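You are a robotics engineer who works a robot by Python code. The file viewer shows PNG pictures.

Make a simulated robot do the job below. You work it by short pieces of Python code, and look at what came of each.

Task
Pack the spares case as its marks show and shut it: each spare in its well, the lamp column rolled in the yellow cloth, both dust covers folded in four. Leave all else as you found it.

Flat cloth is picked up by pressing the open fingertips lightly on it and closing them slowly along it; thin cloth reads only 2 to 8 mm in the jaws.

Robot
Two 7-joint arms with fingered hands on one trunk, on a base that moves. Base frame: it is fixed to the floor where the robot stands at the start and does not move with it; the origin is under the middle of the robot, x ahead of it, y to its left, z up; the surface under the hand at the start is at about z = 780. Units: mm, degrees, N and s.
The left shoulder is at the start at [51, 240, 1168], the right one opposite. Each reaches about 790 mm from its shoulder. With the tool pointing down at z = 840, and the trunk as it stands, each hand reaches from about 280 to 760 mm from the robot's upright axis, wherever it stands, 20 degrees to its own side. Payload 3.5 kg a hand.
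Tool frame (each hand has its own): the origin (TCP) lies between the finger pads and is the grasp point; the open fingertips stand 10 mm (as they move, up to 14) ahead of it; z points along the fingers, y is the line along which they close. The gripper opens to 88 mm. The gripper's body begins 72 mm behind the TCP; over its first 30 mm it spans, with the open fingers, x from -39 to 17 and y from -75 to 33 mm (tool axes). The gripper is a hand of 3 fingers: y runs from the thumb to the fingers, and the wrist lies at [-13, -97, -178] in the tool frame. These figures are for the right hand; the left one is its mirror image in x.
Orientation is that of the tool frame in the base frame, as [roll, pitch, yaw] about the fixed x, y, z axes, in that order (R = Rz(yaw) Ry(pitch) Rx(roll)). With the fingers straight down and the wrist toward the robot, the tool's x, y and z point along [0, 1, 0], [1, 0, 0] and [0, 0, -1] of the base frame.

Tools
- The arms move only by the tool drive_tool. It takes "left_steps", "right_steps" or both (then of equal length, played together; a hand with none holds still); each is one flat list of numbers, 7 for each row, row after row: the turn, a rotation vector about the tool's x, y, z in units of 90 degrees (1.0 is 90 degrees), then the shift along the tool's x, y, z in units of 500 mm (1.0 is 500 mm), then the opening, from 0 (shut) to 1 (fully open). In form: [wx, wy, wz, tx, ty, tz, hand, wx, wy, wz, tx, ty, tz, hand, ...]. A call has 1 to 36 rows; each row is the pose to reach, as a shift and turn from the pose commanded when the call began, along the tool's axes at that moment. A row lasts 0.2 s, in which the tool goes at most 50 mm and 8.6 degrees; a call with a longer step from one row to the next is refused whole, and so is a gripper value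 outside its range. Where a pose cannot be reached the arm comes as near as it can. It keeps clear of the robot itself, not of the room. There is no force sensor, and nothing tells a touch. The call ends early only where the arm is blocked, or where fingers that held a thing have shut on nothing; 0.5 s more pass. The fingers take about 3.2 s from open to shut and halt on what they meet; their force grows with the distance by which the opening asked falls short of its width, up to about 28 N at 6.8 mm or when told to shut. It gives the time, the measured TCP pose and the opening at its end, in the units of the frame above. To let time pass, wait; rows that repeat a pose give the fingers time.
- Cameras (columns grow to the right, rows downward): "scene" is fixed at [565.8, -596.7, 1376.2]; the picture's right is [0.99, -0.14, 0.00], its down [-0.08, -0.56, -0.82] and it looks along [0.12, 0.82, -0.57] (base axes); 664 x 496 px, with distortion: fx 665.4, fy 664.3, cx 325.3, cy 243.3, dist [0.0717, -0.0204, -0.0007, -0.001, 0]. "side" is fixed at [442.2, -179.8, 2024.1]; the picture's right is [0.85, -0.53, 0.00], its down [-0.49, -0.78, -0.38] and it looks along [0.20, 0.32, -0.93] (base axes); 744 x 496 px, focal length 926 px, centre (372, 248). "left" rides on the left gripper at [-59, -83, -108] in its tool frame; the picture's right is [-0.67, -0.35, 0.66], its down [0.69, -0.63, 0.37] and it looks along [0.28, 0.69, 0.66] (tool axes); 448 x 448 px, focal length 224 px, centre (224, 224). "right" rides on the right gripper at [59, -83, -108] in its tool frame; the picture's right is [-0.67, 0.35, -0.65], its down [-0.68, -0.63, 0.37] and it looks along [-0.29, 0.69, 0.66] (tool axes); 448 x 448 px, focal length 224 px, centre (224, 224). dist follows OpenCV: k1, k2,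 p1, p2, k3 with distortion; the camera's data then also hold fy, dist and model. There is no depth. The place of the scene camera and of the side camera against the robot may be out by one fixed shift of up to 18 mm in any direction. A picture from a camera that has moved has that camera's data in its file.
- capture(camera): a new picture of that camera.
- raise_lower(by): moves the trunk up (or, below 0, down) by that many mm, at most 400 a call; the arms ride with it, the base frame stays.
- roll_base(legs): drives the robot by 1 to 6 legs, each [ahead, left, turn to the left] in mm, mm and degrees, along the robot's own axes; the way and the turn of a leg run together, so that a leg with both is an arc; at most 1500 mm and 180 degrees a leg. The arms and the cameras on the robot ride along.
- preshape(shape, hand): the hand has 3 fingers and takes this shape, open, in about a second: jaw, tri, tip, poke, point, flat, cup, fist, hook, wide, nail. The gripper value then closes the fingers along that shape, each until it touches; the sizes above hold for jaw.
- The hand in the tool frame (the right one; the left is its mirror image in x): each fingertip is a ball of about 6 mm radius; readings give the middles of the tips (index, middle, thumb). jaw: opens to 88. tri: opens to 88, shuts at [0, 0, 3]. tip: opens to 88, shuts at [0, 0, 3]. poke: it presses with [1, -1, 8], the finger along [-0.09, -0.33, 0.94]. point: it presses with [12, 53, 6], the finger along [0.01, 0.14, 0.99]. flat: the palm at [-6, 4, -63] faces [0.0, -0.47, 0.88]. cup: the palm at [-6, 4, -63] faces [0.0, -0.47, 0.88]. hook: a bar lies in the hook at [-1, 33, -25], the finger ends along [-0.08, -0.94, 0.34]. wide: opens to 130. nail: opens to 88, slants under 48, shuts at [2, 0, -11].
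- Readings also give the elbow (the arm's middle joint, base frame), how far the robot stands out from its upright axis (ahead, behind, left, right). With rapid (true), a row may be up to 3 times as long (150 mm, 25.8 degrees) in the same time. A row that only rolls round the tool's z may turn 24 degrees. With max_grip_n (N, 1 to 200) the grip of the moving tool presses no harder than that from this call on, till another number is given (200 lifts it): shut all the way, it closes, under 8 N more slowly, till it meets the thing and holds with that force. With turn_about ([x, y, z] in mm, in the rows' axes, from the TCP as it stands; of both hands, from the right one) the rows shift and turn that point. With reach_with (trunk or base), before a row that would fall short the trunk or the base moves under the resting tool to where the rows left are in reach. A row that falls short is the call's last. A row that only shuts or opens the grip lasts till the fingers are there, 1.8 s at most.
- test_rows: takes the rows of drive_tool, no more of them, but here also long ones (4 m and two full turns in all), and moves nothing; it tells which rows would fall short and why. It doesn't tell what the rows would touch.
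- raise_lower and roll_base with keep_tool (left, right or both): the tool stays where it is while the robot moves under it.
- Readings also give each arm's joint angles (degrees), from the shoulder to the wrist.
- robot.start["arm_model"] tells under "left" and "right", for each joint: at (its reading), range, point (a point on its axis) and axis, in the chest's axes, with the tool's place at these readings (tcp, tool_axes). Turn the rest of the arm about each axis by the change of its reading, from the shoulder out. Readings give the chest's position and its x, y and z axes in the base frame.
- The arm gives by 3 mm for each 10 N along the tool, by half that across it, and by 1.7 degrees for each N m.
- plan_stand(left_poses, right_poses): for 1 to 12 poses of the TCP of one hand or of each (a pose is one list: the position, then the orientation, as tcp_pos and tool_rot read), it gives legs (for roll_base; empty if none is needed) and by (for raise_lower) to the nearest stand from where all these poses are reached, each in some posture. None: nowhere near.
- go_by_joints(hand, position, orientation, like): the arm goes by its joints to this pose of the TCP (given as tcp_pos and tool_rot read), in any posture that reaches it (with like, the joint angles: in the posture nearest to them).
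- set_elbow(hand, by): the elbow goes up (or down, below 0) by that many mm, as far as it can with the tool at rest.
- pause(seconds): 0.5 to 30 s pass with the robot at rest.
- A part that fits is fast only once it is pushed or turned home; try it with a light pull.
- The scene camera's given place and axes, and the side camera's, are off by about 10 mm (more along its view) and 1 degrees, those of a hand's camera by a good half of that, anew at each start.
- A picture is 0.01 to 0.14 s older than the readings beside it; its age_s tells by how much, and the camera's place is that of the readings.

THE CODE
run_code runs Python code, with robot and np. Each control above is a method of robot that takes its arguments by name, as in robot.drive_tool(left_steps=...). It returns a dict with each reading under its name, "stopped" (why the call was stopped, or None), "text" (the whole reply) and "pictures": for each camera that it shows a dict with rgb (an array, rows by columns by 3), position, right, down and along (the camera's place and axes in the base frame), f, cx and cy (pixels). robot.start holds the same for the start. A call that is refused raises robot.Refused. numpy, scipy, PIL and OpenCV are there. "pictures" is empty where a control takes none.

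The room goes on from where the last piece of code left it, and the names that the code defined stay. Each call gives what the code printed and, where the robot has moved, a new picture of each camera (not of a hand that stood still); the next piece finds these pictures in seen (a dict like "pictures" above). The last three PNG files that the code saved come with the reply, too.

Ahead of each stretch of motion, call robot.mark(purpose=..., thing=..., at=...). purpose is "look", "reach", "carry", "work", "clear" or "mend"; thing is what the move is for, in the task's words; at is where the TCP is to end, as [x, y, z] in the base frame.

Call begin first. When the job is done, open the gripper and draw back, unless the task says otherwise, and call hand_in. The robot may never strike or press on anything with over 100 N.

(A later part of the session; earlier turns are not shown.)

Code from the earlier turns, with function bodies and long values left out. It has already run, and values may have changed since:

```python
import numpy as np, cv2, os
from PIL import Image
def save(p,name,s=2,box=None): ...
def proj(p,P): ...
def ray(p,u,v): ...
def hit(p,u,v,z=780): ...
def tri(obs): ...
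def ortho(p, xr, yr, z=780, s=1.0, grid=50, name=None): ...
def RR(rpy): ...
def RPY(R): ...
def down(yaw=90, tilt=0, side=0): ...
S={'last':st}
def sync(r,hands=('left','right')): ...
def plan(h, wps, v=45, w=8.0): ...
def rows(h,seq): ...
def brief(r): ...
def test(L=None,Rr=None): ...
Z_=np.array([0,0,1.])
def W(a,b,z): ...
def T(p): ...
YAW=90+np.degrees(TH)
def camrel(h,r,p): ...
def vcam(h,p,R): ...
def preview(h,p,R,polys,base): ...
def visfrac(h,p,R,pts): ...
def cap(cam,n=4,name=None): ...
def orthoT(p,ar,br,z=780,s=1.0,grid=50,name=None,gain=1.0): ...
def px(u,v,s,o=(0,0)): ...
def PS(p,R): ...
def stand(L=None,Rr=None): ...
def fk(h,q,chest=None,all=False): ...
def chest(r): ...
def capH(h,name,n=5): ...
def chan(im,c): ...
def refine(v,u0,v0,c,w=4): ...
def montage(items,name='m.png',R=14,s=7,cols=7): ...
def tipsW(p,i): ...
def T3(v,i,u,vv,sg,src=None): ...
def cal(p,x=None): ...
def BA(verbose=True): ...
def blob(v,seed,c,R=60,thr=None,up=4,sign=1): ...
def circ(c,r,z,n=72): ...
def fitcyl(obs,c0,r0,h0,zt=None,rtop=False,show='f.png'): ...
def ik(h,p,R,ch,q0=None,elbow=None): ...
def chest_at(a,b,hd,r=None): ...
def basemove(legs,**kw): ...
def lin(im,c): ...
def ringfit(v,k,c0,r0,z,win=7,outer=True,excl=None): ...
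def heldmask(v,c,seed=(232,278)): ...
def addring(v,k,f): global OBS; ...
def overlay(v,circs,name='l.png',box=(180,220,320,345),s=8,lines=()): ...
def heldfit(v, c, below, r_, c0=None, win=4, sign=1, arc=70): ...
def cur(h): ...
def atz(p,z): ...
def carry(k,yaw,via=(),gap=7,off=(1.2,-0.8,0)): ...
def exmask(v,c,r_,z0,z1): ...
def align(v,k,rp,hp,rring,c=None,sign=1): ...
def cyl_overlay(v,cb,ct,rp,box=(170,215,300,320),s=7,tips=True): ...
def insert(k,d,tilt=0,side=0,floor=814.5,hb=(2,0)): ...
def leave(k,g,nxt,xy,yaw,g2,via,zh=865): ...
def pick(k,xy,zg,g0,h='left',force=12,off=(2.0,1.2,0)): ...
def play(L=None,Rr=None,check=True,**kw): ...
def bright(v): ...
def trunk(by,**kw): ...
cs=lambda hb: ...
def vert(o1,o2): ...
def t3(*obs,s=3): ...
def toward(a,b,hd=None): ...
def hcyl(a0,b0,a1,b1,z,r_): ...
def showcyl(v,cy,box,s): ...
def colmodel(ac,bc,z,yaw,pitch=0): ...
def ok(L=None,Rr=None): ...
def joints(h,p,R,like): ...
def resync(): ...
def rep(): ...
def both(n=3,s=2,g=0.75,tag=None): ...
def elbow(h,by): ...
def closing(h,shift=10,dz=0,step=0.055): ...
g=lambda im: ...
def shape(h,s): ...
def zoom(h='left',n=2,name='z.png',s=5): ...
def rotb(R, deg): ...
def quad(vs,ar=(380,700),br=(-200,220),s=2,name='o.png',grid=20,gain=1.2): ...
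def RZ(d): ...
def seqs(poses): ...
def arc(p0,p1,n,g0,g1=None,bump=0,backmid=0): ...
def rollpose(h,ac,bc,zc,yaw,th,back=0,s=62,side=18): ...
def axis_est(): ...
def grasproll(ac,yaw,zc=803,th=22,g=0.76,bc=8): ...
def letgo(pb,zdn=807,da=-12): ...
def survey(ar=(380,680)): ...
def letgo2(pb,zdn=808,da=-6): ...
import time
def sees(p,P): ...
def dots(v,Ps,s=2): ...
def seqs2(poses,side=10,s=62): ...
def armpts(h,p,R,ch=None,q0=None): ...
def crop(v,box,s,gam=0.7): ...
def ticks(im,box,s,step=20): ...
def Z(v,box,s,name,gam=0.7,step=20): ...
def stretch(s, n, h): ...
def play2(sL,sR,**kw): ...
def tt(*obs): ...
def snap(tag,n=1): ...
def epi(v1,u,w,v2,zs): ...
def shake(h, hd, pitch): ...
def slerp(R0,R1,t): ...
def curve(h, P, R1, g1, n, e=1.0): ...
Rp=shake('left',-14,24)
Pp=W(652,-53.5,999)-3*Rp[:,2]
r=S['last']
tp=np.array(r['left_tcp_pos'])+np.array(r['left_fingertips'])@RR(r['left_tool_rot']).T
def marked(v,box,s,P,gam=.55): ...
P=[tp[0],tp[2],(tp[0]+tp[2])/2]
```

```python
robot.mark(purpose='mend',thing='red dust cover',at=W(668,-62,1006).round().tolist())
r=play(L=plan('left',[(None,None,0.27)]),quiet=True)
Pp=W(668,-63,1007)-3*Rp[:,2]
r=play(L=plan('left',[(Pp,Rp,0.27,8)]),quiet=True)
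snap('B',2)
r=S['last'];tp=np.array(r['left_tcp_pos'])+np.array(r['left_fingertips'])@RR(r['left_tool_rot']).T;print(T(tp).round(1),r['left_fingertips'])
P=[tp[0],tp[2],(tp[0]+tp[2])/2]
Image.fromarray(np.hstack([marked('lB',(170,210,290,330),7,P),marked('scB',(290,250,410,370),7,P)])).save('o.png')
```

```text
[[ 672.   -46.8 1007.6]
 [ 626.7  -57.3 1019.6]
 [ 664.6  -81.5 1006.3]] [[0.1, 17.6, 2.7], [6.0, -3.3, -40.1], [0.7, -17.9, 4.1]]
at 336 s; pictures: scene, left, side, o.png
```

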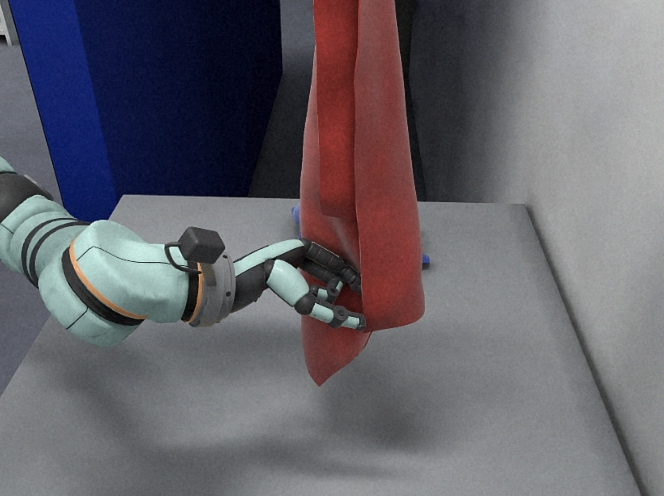

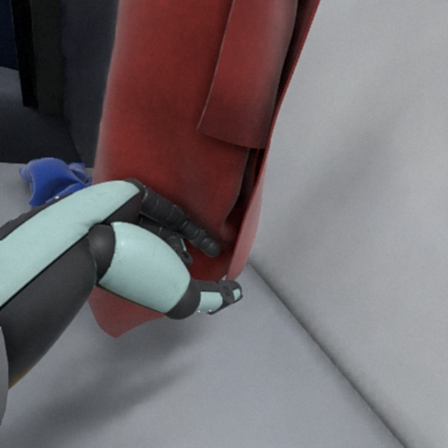

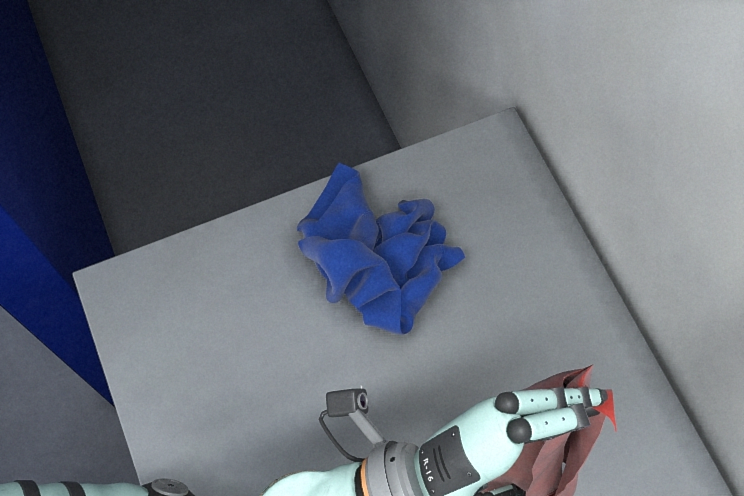

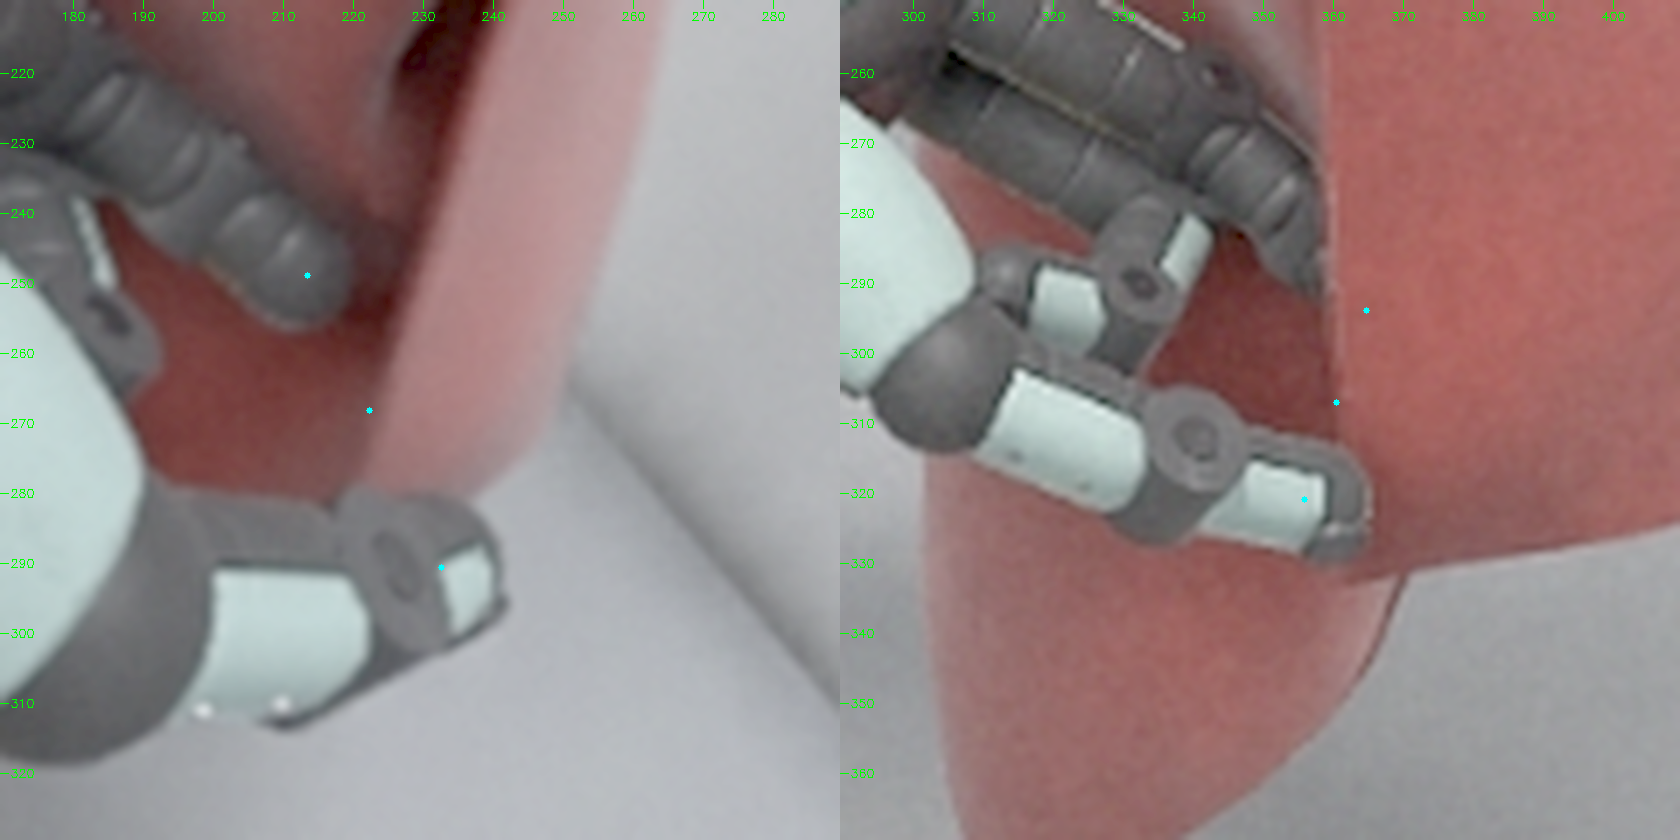

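```python
time.sleep(1.0);snap('B',3)
Image.fromarray(np.hstack([marked('lB',(80,80,320,350),4,P),marked('scB',(240,150,460,420),4,P)])).save('o.png')
```

```text
at 336 s; pictures: o.png
```

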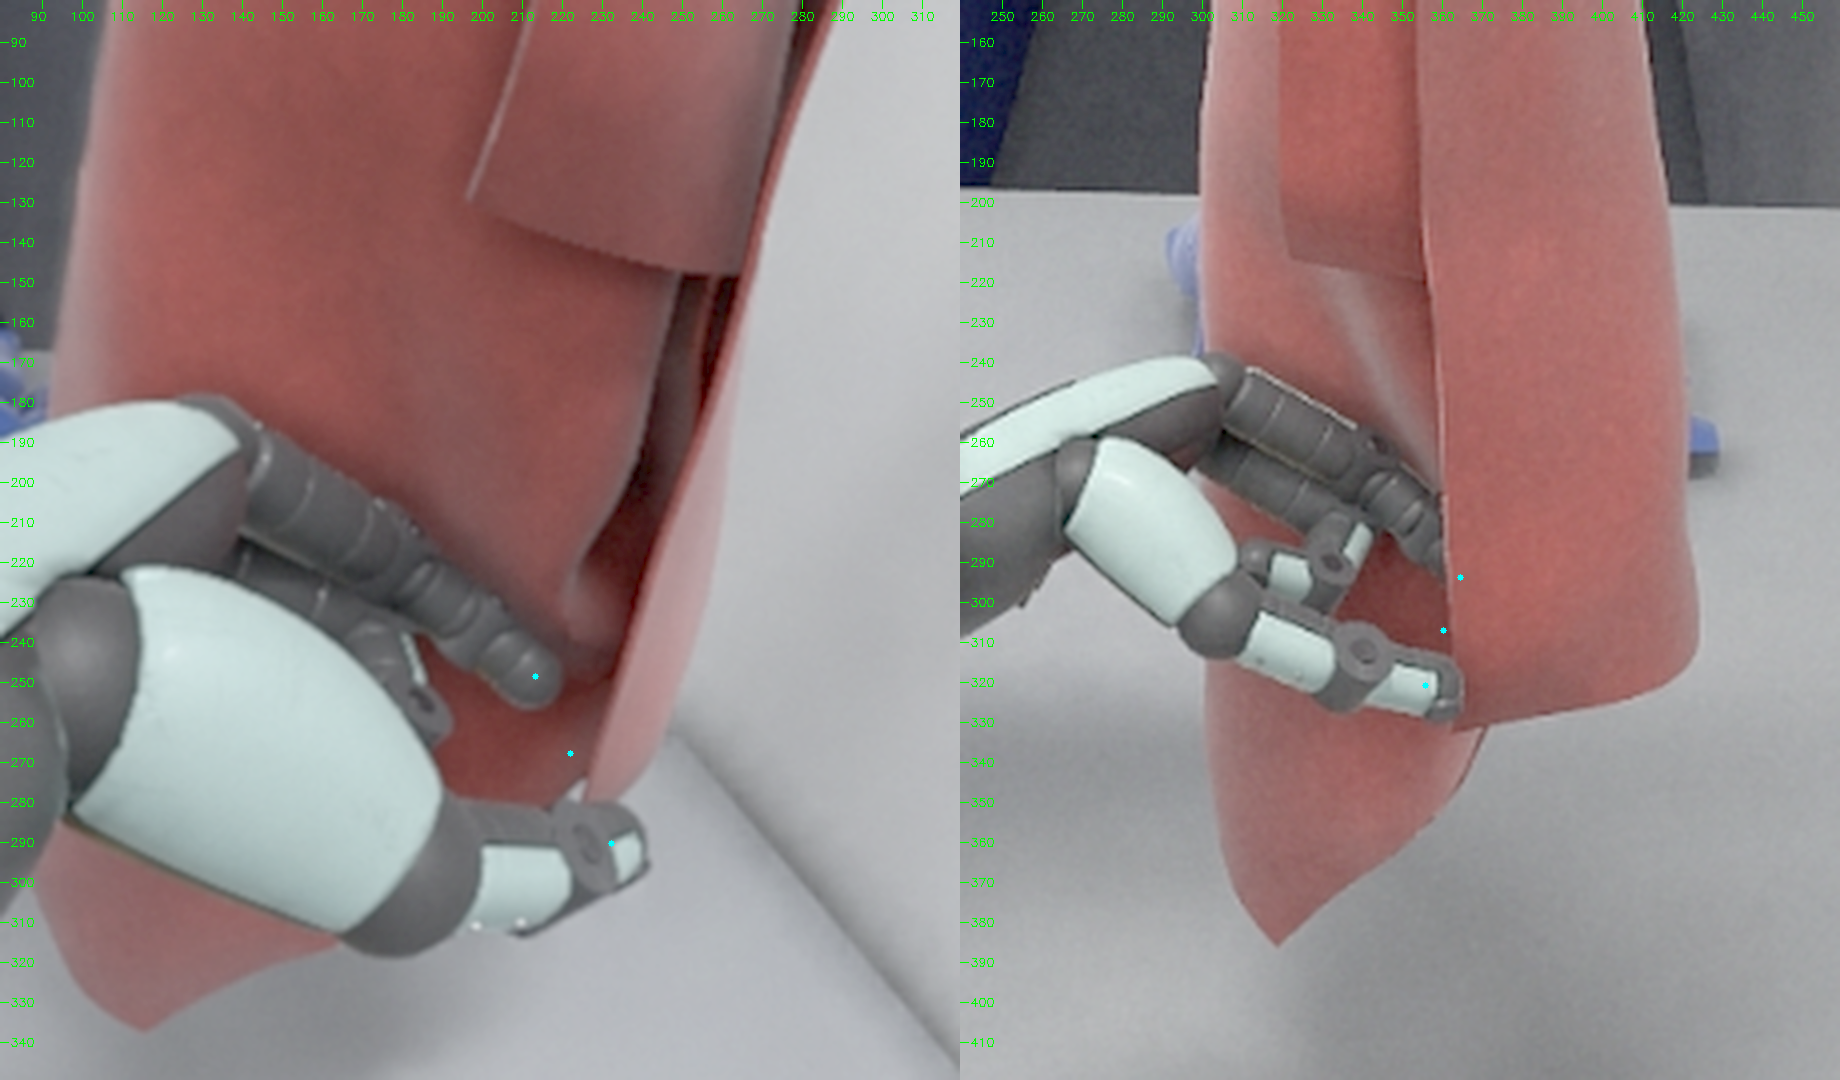

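```python
cA=tt(('scB',363,332.3),('lB',224,285));cB=tt(('scB',322,214),('lB',196,130));tip=tt(('scB',318.5,386),('lB',115.5,337.5))
P0=T(np.array(S['last']['right_tcp_pos']));print([np.linalg.norm(x-P0).round() for x in(cA,cB,tip)])
print(epi('scB',363,332.3,'lB',(975,980,985,990,995)))
print(epi('scB',385,328,'lB',(965,970,975,980,985,990)))
print(epi('scB',410,323,'lB',(950,960,970,980)))
print(epi('scB',360,270,'lB',(1020,1030,1040,1050)))
```

```text
[672.8 -70.3 988.4] [[2.0, -3.8], [-1.3, 5.1]]
[ 634.7  -41.3 1085.3] [[-0.2, -0.4], [0.3, 0.9]]
[628.2 -11.2 854.3] [[-0.6, 0.4], [0.6, -0.7]]
[np.float64(447.0), np.float64(347.0), np.float64(578.0)]
[(975, [671.0, -60.0, 975.0], [208.4, 291.0]), (980, [671.0, -66.0, 980.0], [214.1, 292.9]), (985, [671.0, -71.0, 985.0], [220.3, 294.9]), (990, [671.0, -77.0, 990.0], [226.9, 297.1]), (995, [671.0, -83.0, 995.0], [234.1, 299.4])]
[(965, [692.0, -42.0, 965.0], [212.9, 275.4]), (970, [691.0, -48.0, 970.0], [217.8, 276.7]), (975, [691.0, -54.0, 975.0], [223.0, 278.0]), (980, [691.0, -59.0, 980.0], [228.6, 279.5]), (985, [690.0, -65.0, 985.0], [234.5, 281.0]), (990, [690.0, -71.0, 990.0], [240.8, 282.7])]
[(950, [717.0, -17.0, 950.0], [214.7, 260.8]), (960, [716.0, -29.0, 960.0], [222.9, 262.5]), (970, [714.0, -40.0, 970.0], [232.0, 264.3]), (980, [713.0, -52.0, 980.0], [242.3, 266.5])]
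[(1020, [668.0, -29.0, 1020.0], [200.9, 220.7]), (1030, [667.0, -42.0, 1030.0], [214.9, 221.5]), (1040, [667.0, -56.0, 1040.0], [231.5, 222.5]), (1050, [667.0, -70.0, 1050.0], [251.6, 223.7])]
at 336 s; pictures: none, as the robot has not moved
```

```python
Pp=W(689,-61,1002)-3*Rp[:,2]
r=play(L=plan('left',[(Pp,Rp,0.27,8)]),quiet=True)
snap('B',1)
r=S['last'];tp=np.array(r['left_tcp_pos'])+np.array(r['left_fingertips'])@RR(r['left_tool_rot']).T;print(T(tp).round(1),r['left_joint angles'])
P=[tp[0],tp[2],(tp[0]+tp[2])/2]
Image.fromarray(np.hstack([marked('lB',(170,210,290,330),7,P),marked('scB',(310,250,430,370),7,P)])).save('o.png')
```

```text
[[ 693.2  -45.  1002.5]
 [ 647.9  -55.5 1014.5]
 [ 685.8  -79.7 1001.2]] [57.9, -2.2, -31.0, 67.2, -9.0, -97.3, 172.5]
at 337 s; pictures: scene, left, side, o.png
```

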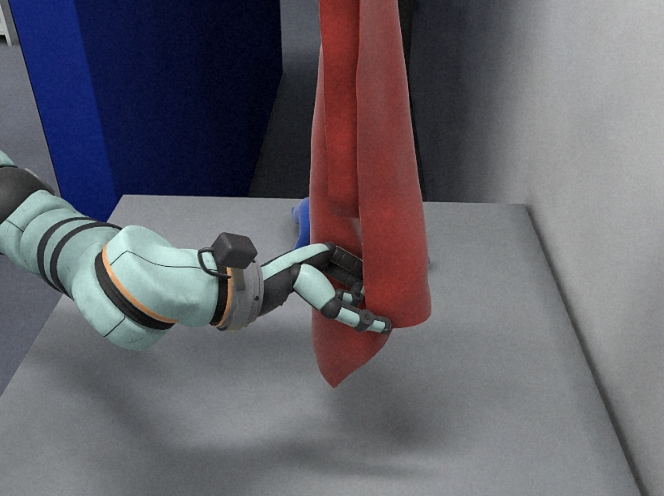

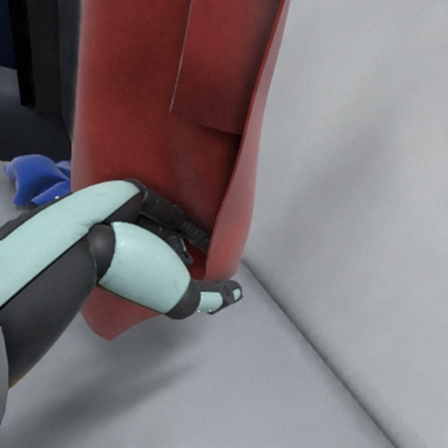

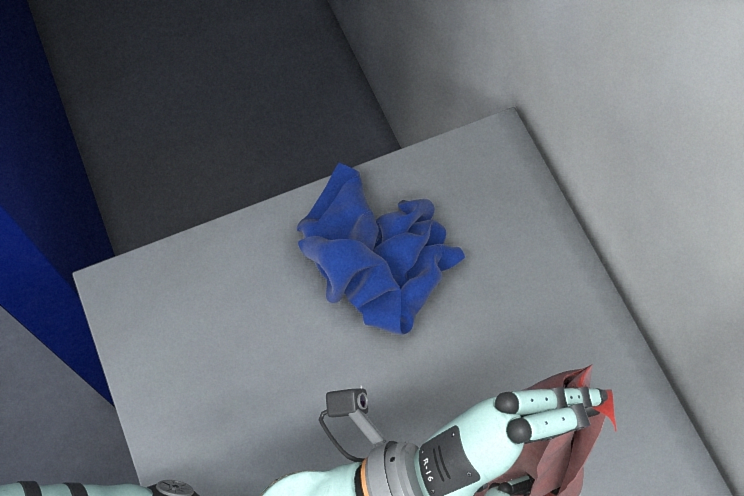

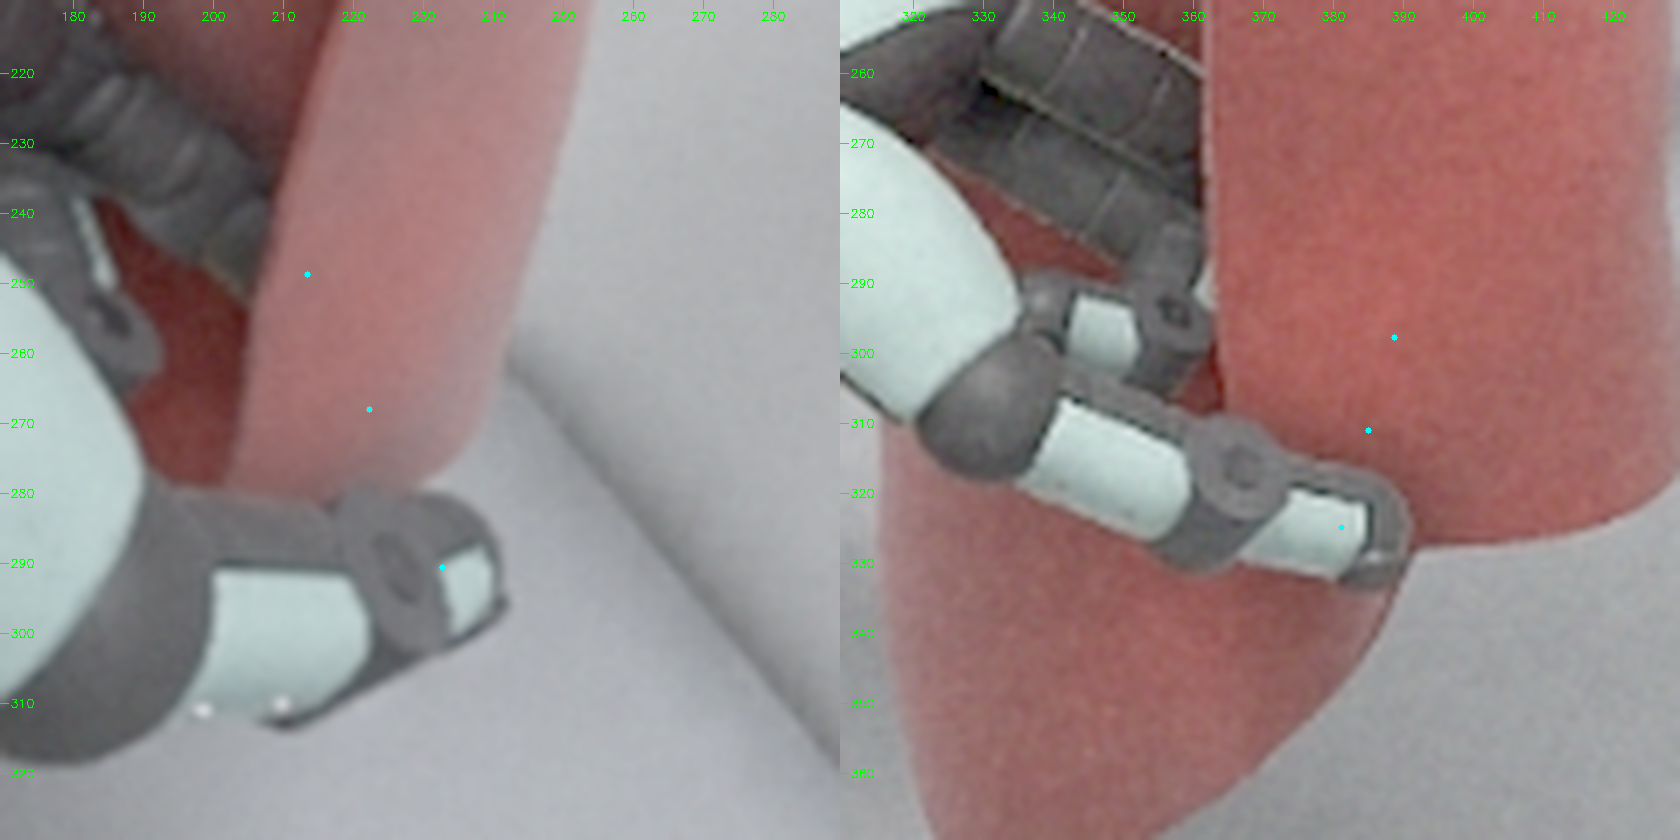

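```python
r=play(L=plan('left',[(None,None,0)]*2),max_grip_n=15,quiet=True);print(r['left_fingertips'],r['left_grip_width'])
robot.mark(purpose='work',thing='red dust cover',at=W(640,150,1190).round().tolist())
sync(r)
sL=curve('left',[W(590,-40,1030),W(600,80,1100),W(640,155,1190)],down(YAW,45),0,18)
sR=curve('right',[W(645,-70,1420),W(645,-180,1330),W(640,-235,1190)],down(YAW,45),0,18)
print([round(np.linalg.norm(a[0]-b[0])) for a,b in zip(sL,sR)])
r=play(L=sL,Rr=sR);print(T(np.array(r['left_elbow'])).round(),T(np.array(r['right_elbow'])).round())
k=both(1)
```

```text
[[-1.6, 5.1, 4.1], [7.2, -1.8, -45.0], [-0.5, -4.5, 3.4]] 0.0
[423, 412, 400, 387, 373, 360, 347, 336, 326, 319, 315, 314, 318, 325, 337, 351, 369, 390]
t=345.9 stop=None
 left: [657.5, 48.5, 1189.2] [135.1, 0.4, 80.2] w=0.0 el=[326.0, 325.0, 1148.0] q=[62.0, 63.2, -34.3, 110.9, 40.0, -72.5, 81.5]
 right: [592.4, -336.7, 1190.7] [135.1, 0.2, 80.1] w=0.0 el=[254.0, -437.0, 1032.0] q=[56.5, 23.6, -12.3, 110.0, 26.6, -93.6, 59.3]
 base=[-4.6, -89.5, -8.9] chest=[0.9, -86.7, 1182.3] trunk=[-258.0, 197.0]
[ 268.  374. 1148.] [ 323. -389. 1032.]
views 138
at 346 s; pictures: scene, right, left, side, lr.png
```

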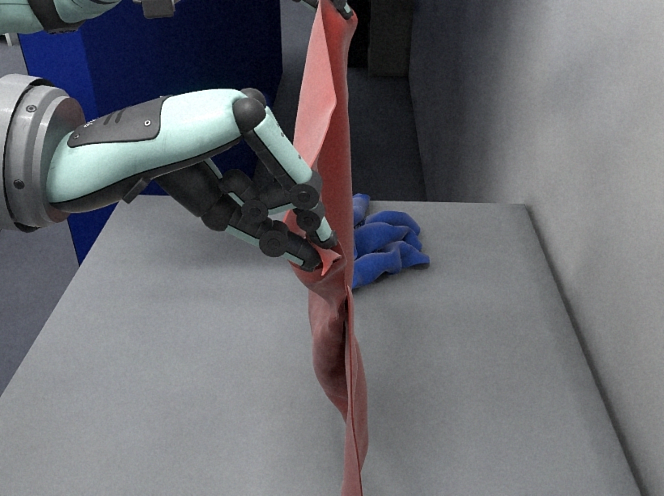

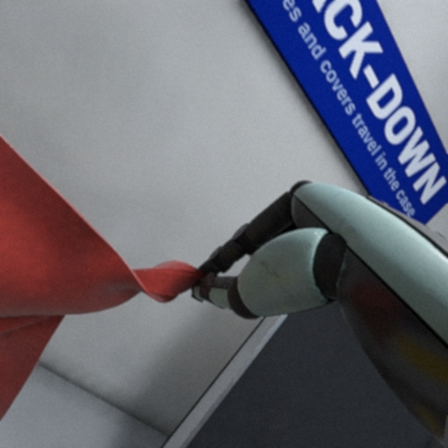

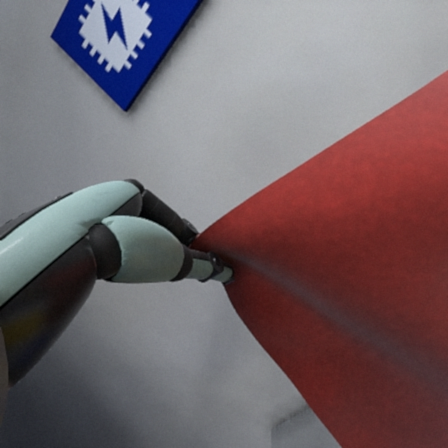

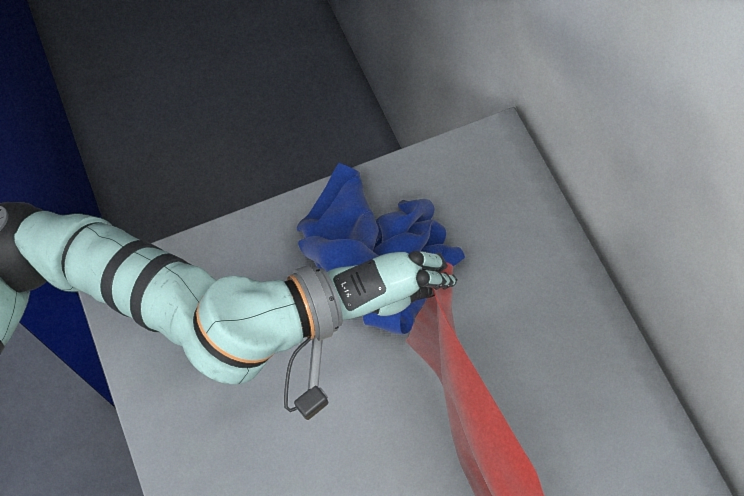

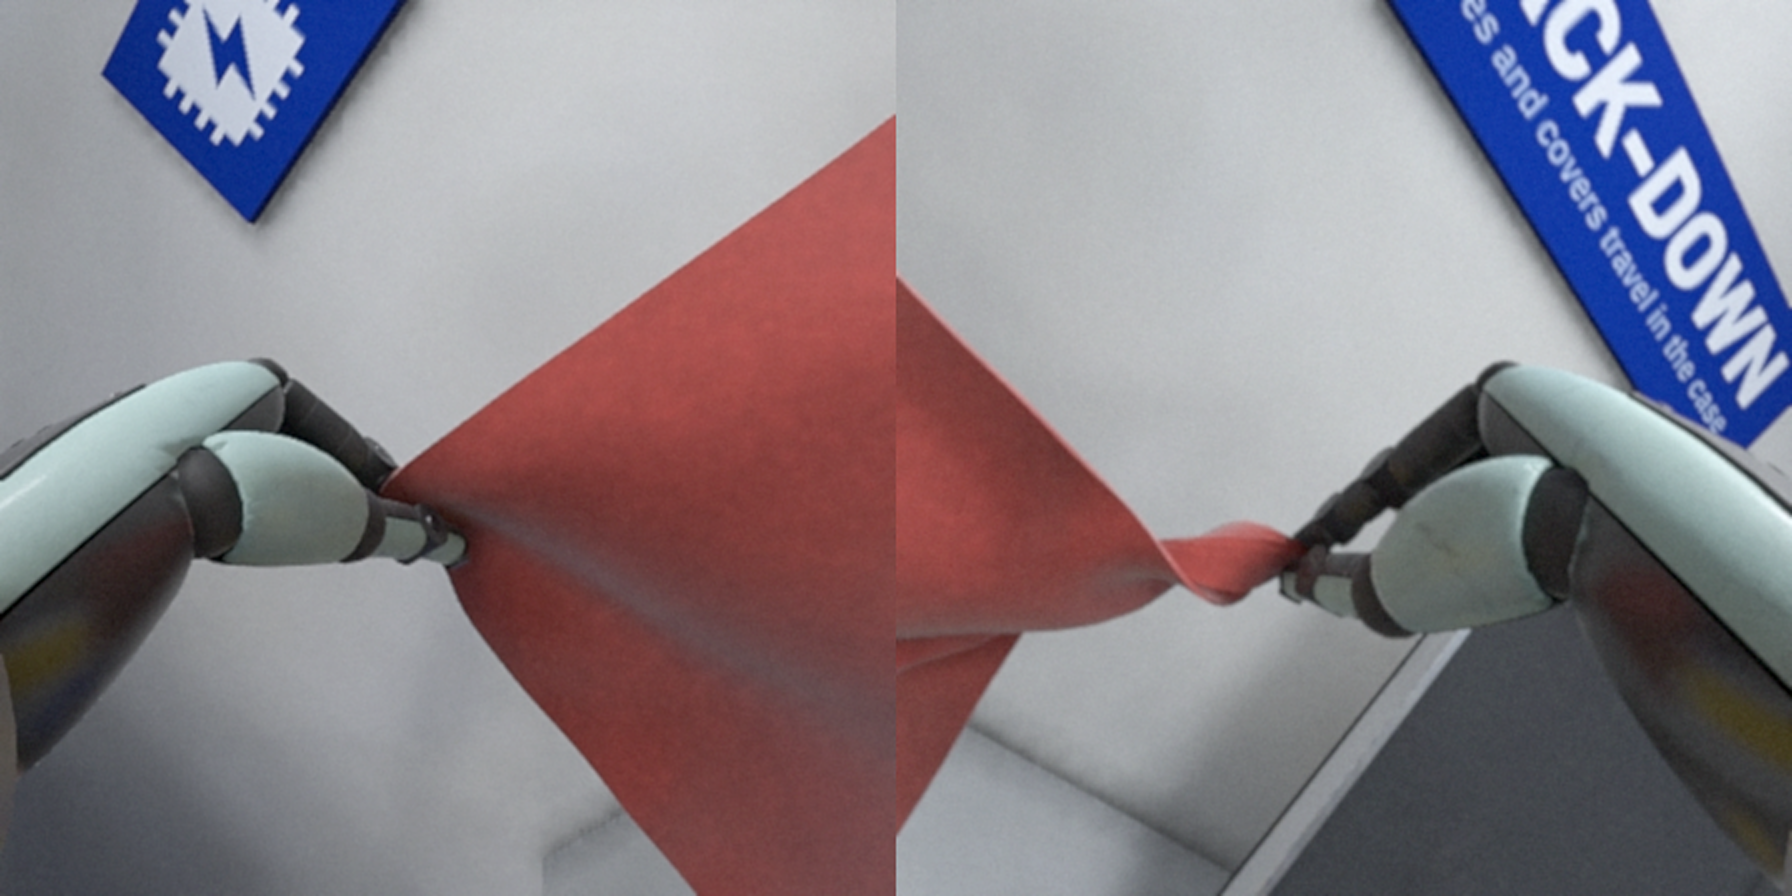

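```python
time.sleep(1.5);snap('A',2)
r=S['last'];print(r['left_fingertips'],r['right_fingertips'])
def pin(h,r=None):
    r=S['last'] if r is None else r
    tp=np.array(r[h+'_tcp_pos'])+np.array(r[h+'_fingertips'])@RR(r[h+'_tool_rot']).T;return (tp[0]+tp[2])/2
a,b=pin('left'),pin('right');print(T(a),T(b))
P=[a+(b-a)*t-Z_*dz for t in np.linspace(0,1,21) for dz in(0,20,40)]+[a-Z_*dz for dz in range(0,400,25)]+[b-Z_*dz for dz in range(0,400,25)]
Image.fromarray(np.hstack([marked('lA',(0,0,448,448),2,P),marked('rA',(0,0,448,448),2,P)])).save('o.png')
Image.fromarray(np.hstack([marked('scA',(200,0,448,496),2,P),marked('siA',(360,0,608,496),2,P)])).save('a.png')
```

```text
[[-1.0, 5.6, 3.5], [6.4, -2.1, -48.8], [-1.1, -4.5, 3.6]] [[2.3, 1.2, 3.3], [-7.1, -2.2, -50.1], [-1.0, -8.9, 3.8]]
[ 643.37  155.27 1187.08] [ 639.63 -233.67 1185.47]
at 350 s; pictures: o.png, a.png
```

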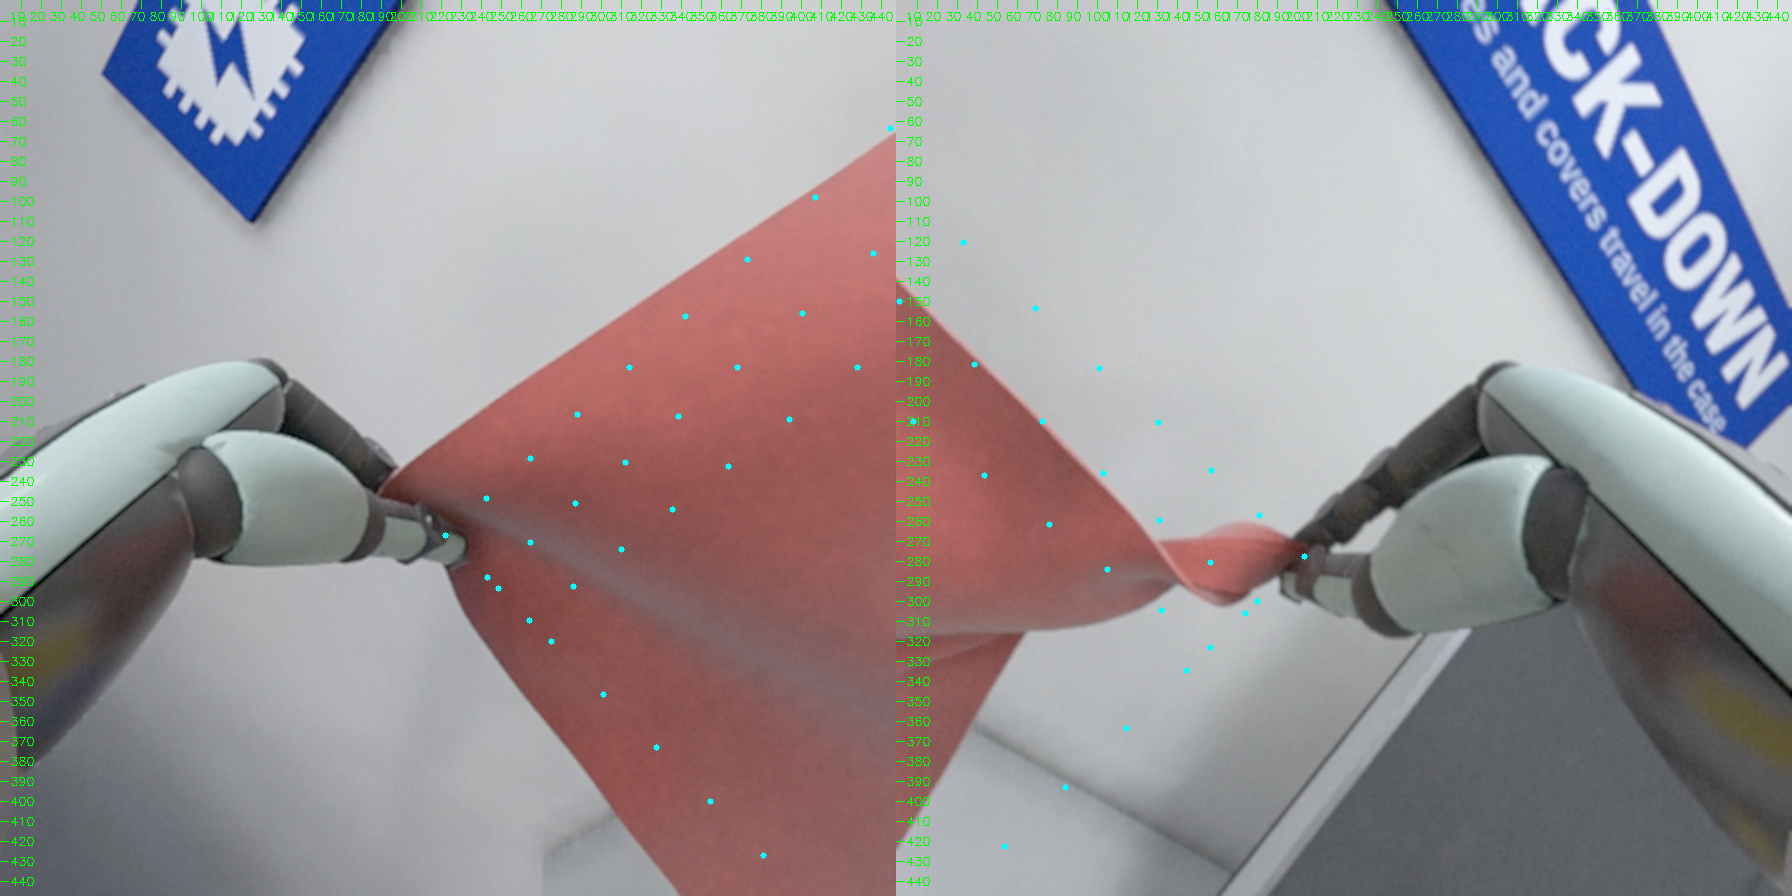

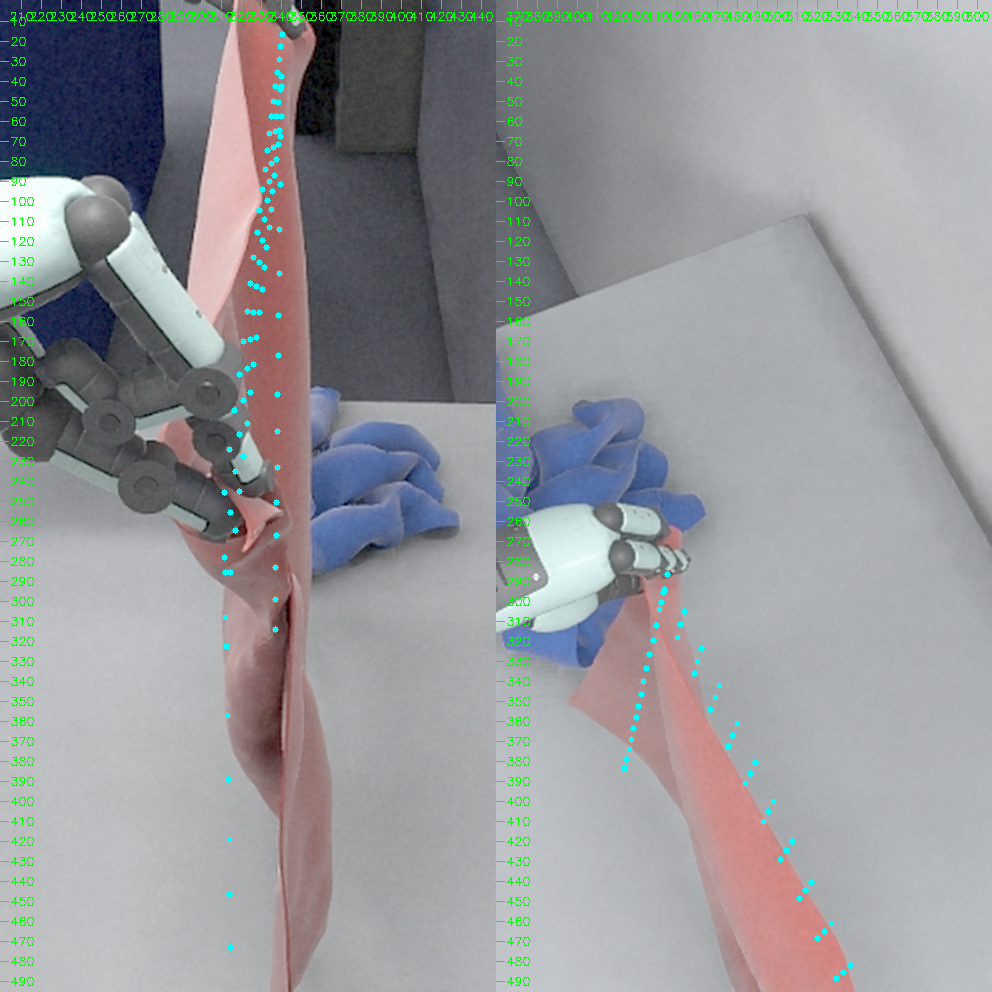

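```python
robot.mark(purpose='work',thing='red dust cover',at=W(345,-267,800).round().tolist())
r=elbow('right',95)
def pose_pin(h,a,b,z,tilt=0,yaw=0,side=0):
    R=down(YAW+yaw,tilt,side*(1 if h=='right' else -1));return W(a,b,z)-R@np.array([0,-1,3.5]),R
def two(path,bl,br,v=30):
    # path rows: (a,z,tilt[,v]) for the line between both pinches
    return [plan(h,[(*pose_pin(h,p[0],b,p[1],p[2]),None,p[3] if len(p)>3 else v) for p in path]) for h,b in(('left',bl),('right',br))]
path=[(785,1175,50,25),(720,1120,45,22),(650,1092,38,24),(500,950,10,28),(385,840,-8,28),(340,806,-10,18)]
sL,sR=two(path,146,-264);print(len(sL),len(sR),ok(L=sL,Rr=sR))
for h,s in(('left',sL),('right',sR)):
    q=S['last'][h+'_joint angles']
    for p,R,_ in s[5::5]+s[-1:]:
        o=armpts(h,p,R,q0=q);q=o[0];print(T(p).round(),o[0],o[1],o[5])
```

```text
t=350.8 stop=None
 left: [657.3, 48.2, 1188.9] [135.1, 0.4, 80.2] w=0.0 el=[327.0, 325.0, 1148.0] q=[62.2, 63.3, -34.2, 110.9, 40.1, -72.6, 81.5]
 right: [592.3, -336.5, 1190.6] [135.0, 0.3, 80.4] w=0.0 el=[242.0, -524.0, 1124.0] q=[67.2, 48.0, -36.0, 110.8, 37.1, -90.2, 86.2]
 base=[-4.6, -89.5, -8.9] chest=[1.0, -86.9, 1181.2] trunk=[-258.0, 197.0]
[ 325. -477. 1124.] None
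32 32 True
[ 783.  146. 1178.] [ 75.  45. -44.  70.  21. -44.  71.] 0.0 [337.0, 288.0, 1149.0]
[ 701.  146. 1116.] [ 62.  54. -41.  95.  27. -60.  79.] 0.0 [295.0, 340.0, 1115.0]
[ 612.  146. 1060.] [ 55.  62. -41. 113.  42. -76.  86.] 0.0 [257.0, 377.0, 1113.0]
[519. 146. 971.] [ 48.  67. -45. 125.  55. -85.  93.] 0.0 [226.0, 399.0, 1108.0]
[424. 146. 880.] [ 39.  68. -51. 131.  58. -88.  98.] 0.0 [196.0, 409.0, 1088.0]
[353. 146. 818.] [ 30.  67. -56. 134.  52. -88. 101.] 0.0 [165.0, 413.0, 1064.0]
[342. 146. 809.] [ 28.  67. -57. 134.  50. -88. 101.] 0.0 [159.0, 414.0, 1060.0]
[ 783. -264. 1178.] [ 76.  41. -45.  71.  19. -51.  76.] 0.0 [354.0, -432.0, 1147.0]
[ 701. -264. 1116.] [ 64.  48. -42.  96.  26. -69.  83.] 0.0 [319.0, -480.0, 1107.0]
[ 612. -264. 1060.] [ 56.  53. -41. 114.  41. -87.  90.] 0.0 [289.0, -512.0, 1091.0]
[ 519. -264.  971.] [ 48.  56. -44. 125.  55. -99.  99.] 0.0 [260.0, -532.0, 1073.0]
[ 424. -264.  880.] [  39.   57.  -50.  131.   60. -103.  105.] 0.0 [226.0, -543.0, 1044.0]
[ 353. -264.  818.] [  30.   56.  -56.  134.   54. -102.  108.] 0.0 [191.0, -547.0, 1018.0]
[ 342. -264.  809.] [  29.   56.  -57.  134.   52. -102.  108.] 0.0 [184.0, -548.0, 1014.0]
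at 351 s; pictures: scene, side
```

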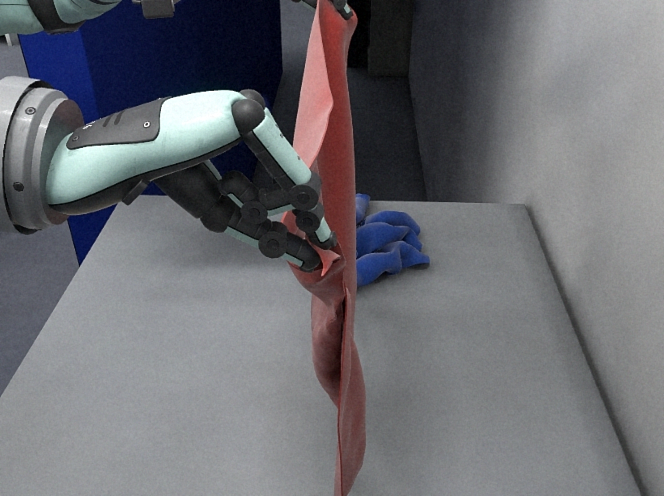

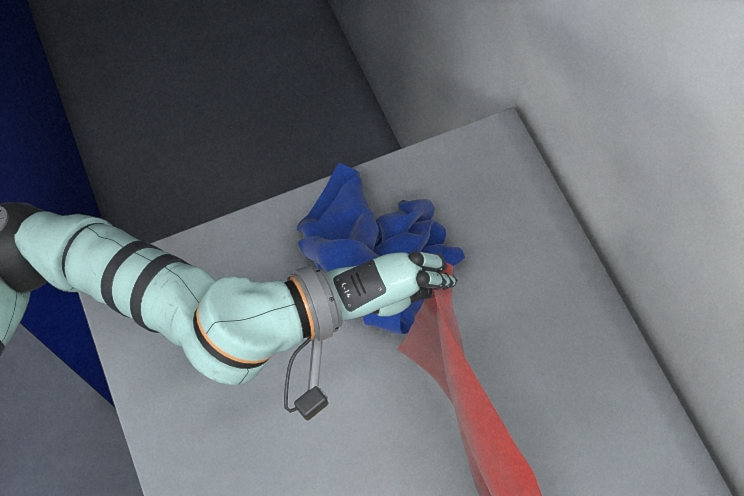

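```python
sL,sR=two(path[:3]+[(560,1005,22,28)],146,-264)
r=play(L=sL,Rr=sR);print(T(np.array(r['left_elbow'])).round(),T(np.array(r['right_elbow'])).round())
k=both(1)
```

```text
t=355.7 stop=None
 left: [577.3, 52.1, 1008.0] [157.8, 0.1, 80.4] w=0.0 el=[293.0, 345.0, 1096.0] q=[47.2, 63.0, -39.3, 121.0, 47.9, -82.7, 88.2]
 right: [508.7, -352.5, 1009.4] [158.0, 0.0, 80.7] w=0.0 el=[177.0, -558.0, 1066.0] q=[48.8, 53.0, -39.0, 121.7, 48.1, -95.7, 92.3]
 base=[-4.6, -89.5, -8.9] chest=[0.8, -87.1, 1181.4] trunk=[-258.0, 197.0]
[ 232.  389. 1096.] [ 267. -521. 1066.]
views 139
at 356 s; pictures: scene, right, left, side, lr.png
```

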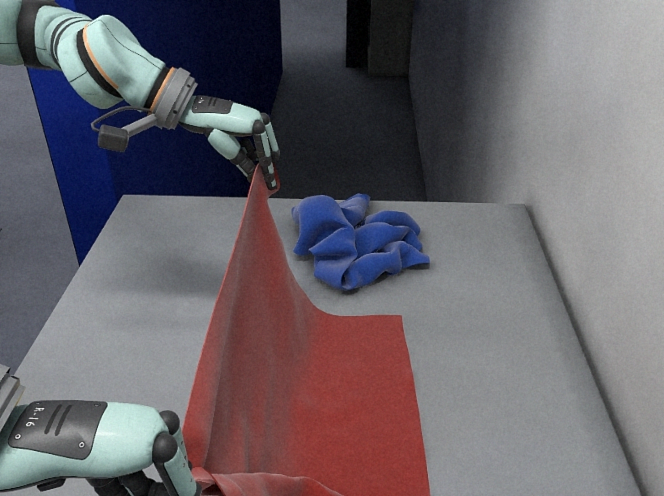

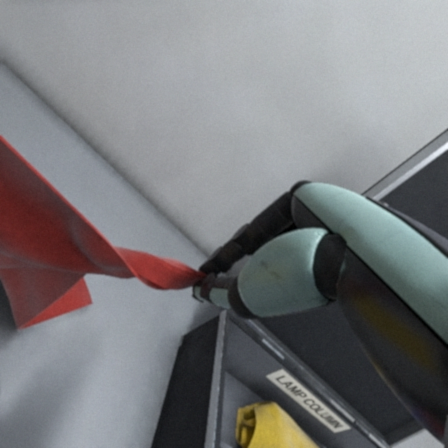

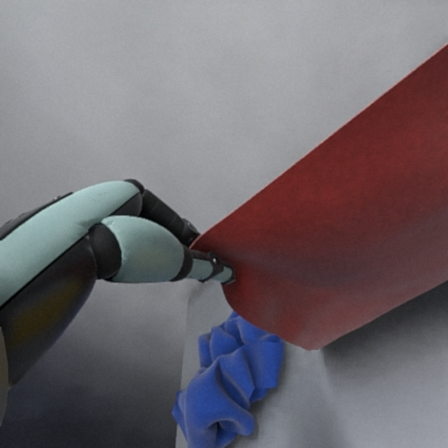

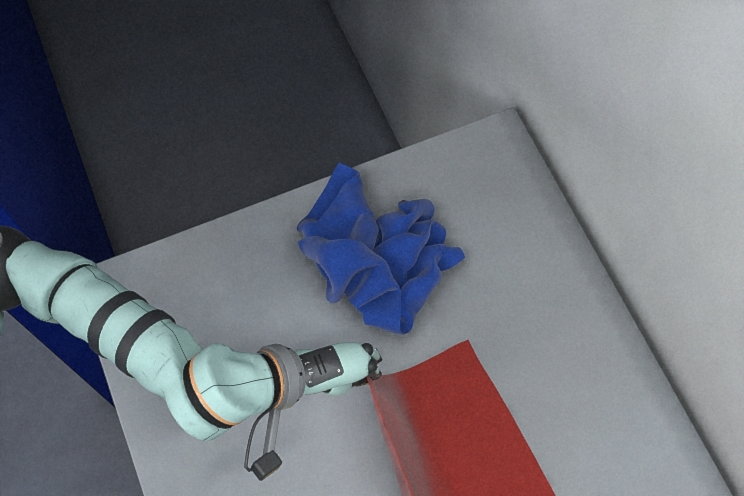

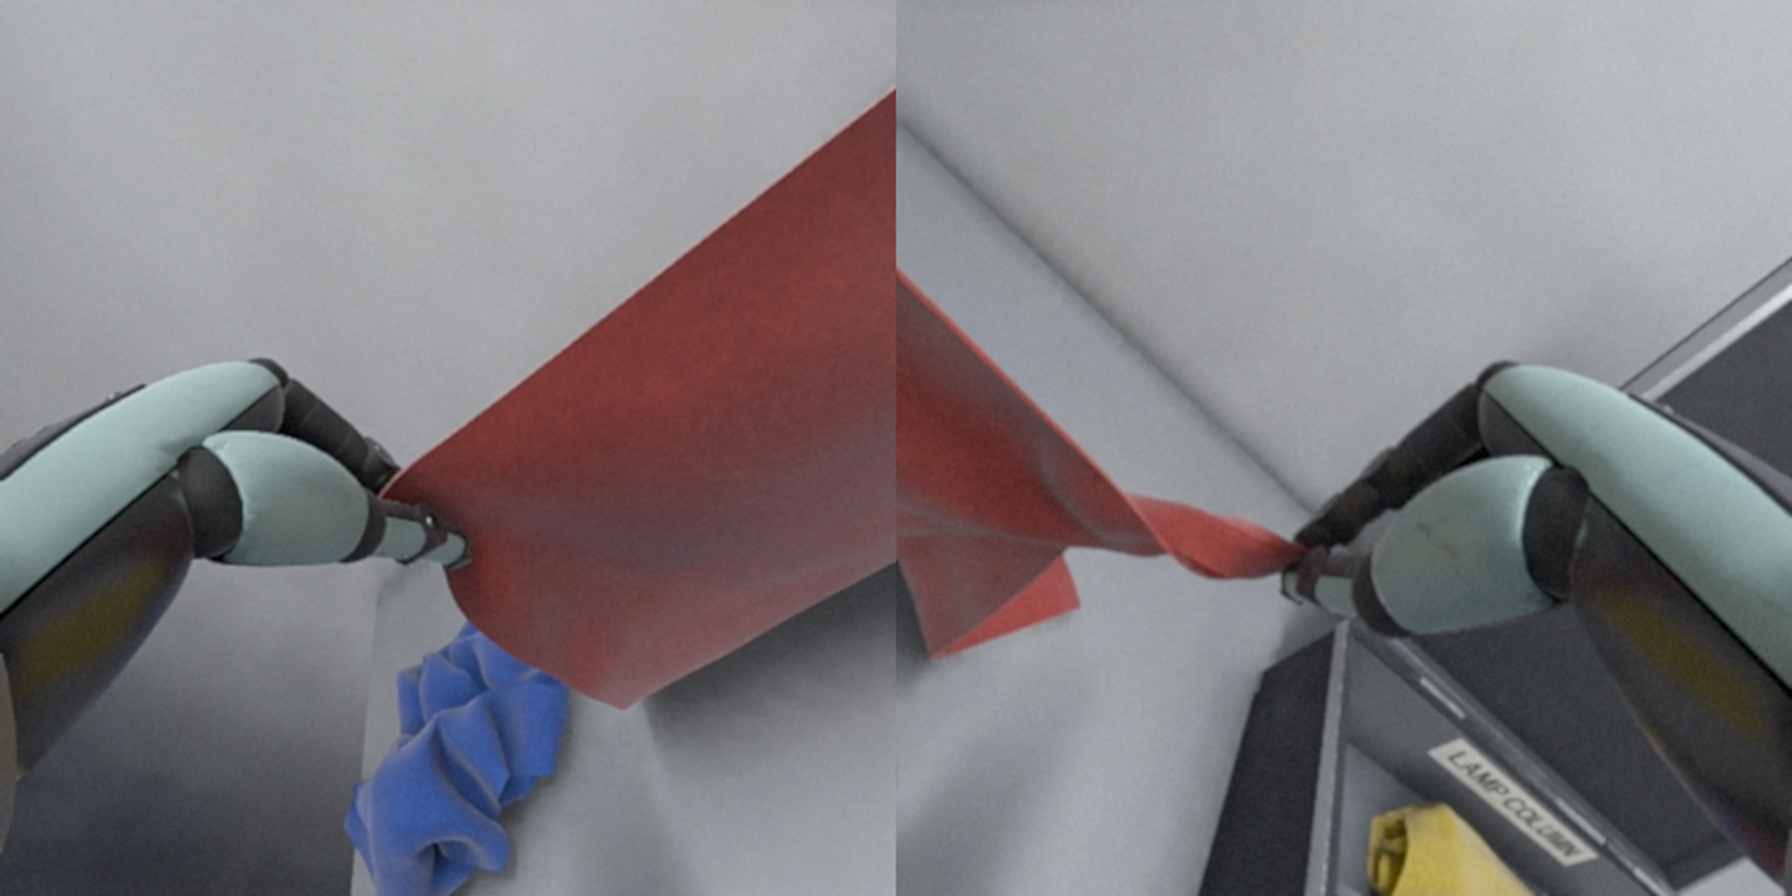

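```python
print(T(hit(cal(cap('scene',1,'sc9')),402,316,780)).round(),T(hit(cal('r139'),92,302.5,780)).round())
sL,sR=two([(490,940,8,28),(385,842,-6,28),(345,812,-8,18)],146,-262)
r=play(L=sL,Rr=sR);print(T(np.array(r['left_elbow'])).round(),T(np.array(r['right_elbow'])).round())
def table_view(ar=(260,760),br=(-340,260),z=781,s=1.5,n=2,name='o.png',grid=20):
    snap('T',n);quad((('lT',z),('rT',z),('siT',z),('scT',z)),ar=ar,br=br,s=s,name=name,grid=grid*2)
table_view()
```

```text
[731. 193. 780.] [ 661. -254.  780.]
t=362.7 stop=None
 left: [367.0, 87.4, 814.5] [-172.0, 0.3, 80.4] w=0.0 el=[211.0, 383.0, 1050.0] q=[23.8, 65.8, -51.7, 135.0, 48.9, -88.5, 98.5]
 right: [298.1, -315.5, 815.7] [-171.8, 0.2, 80.5] w=0.0 el=[78.0, -563.0, 998.0] q=[24.6, 53.0, -52.1, 135.2, 51.3, -105.5, 105.4]
 base=[-4.6, -89.5, -8.9] chest=[-0.5, -86.9, 1181.8] trunk=[-258.0, 197.0]
[ 145.  413. 1050.] [ 170. -542.  998.]
at 363 s; pictures: scene, right, left, side, o.png
```

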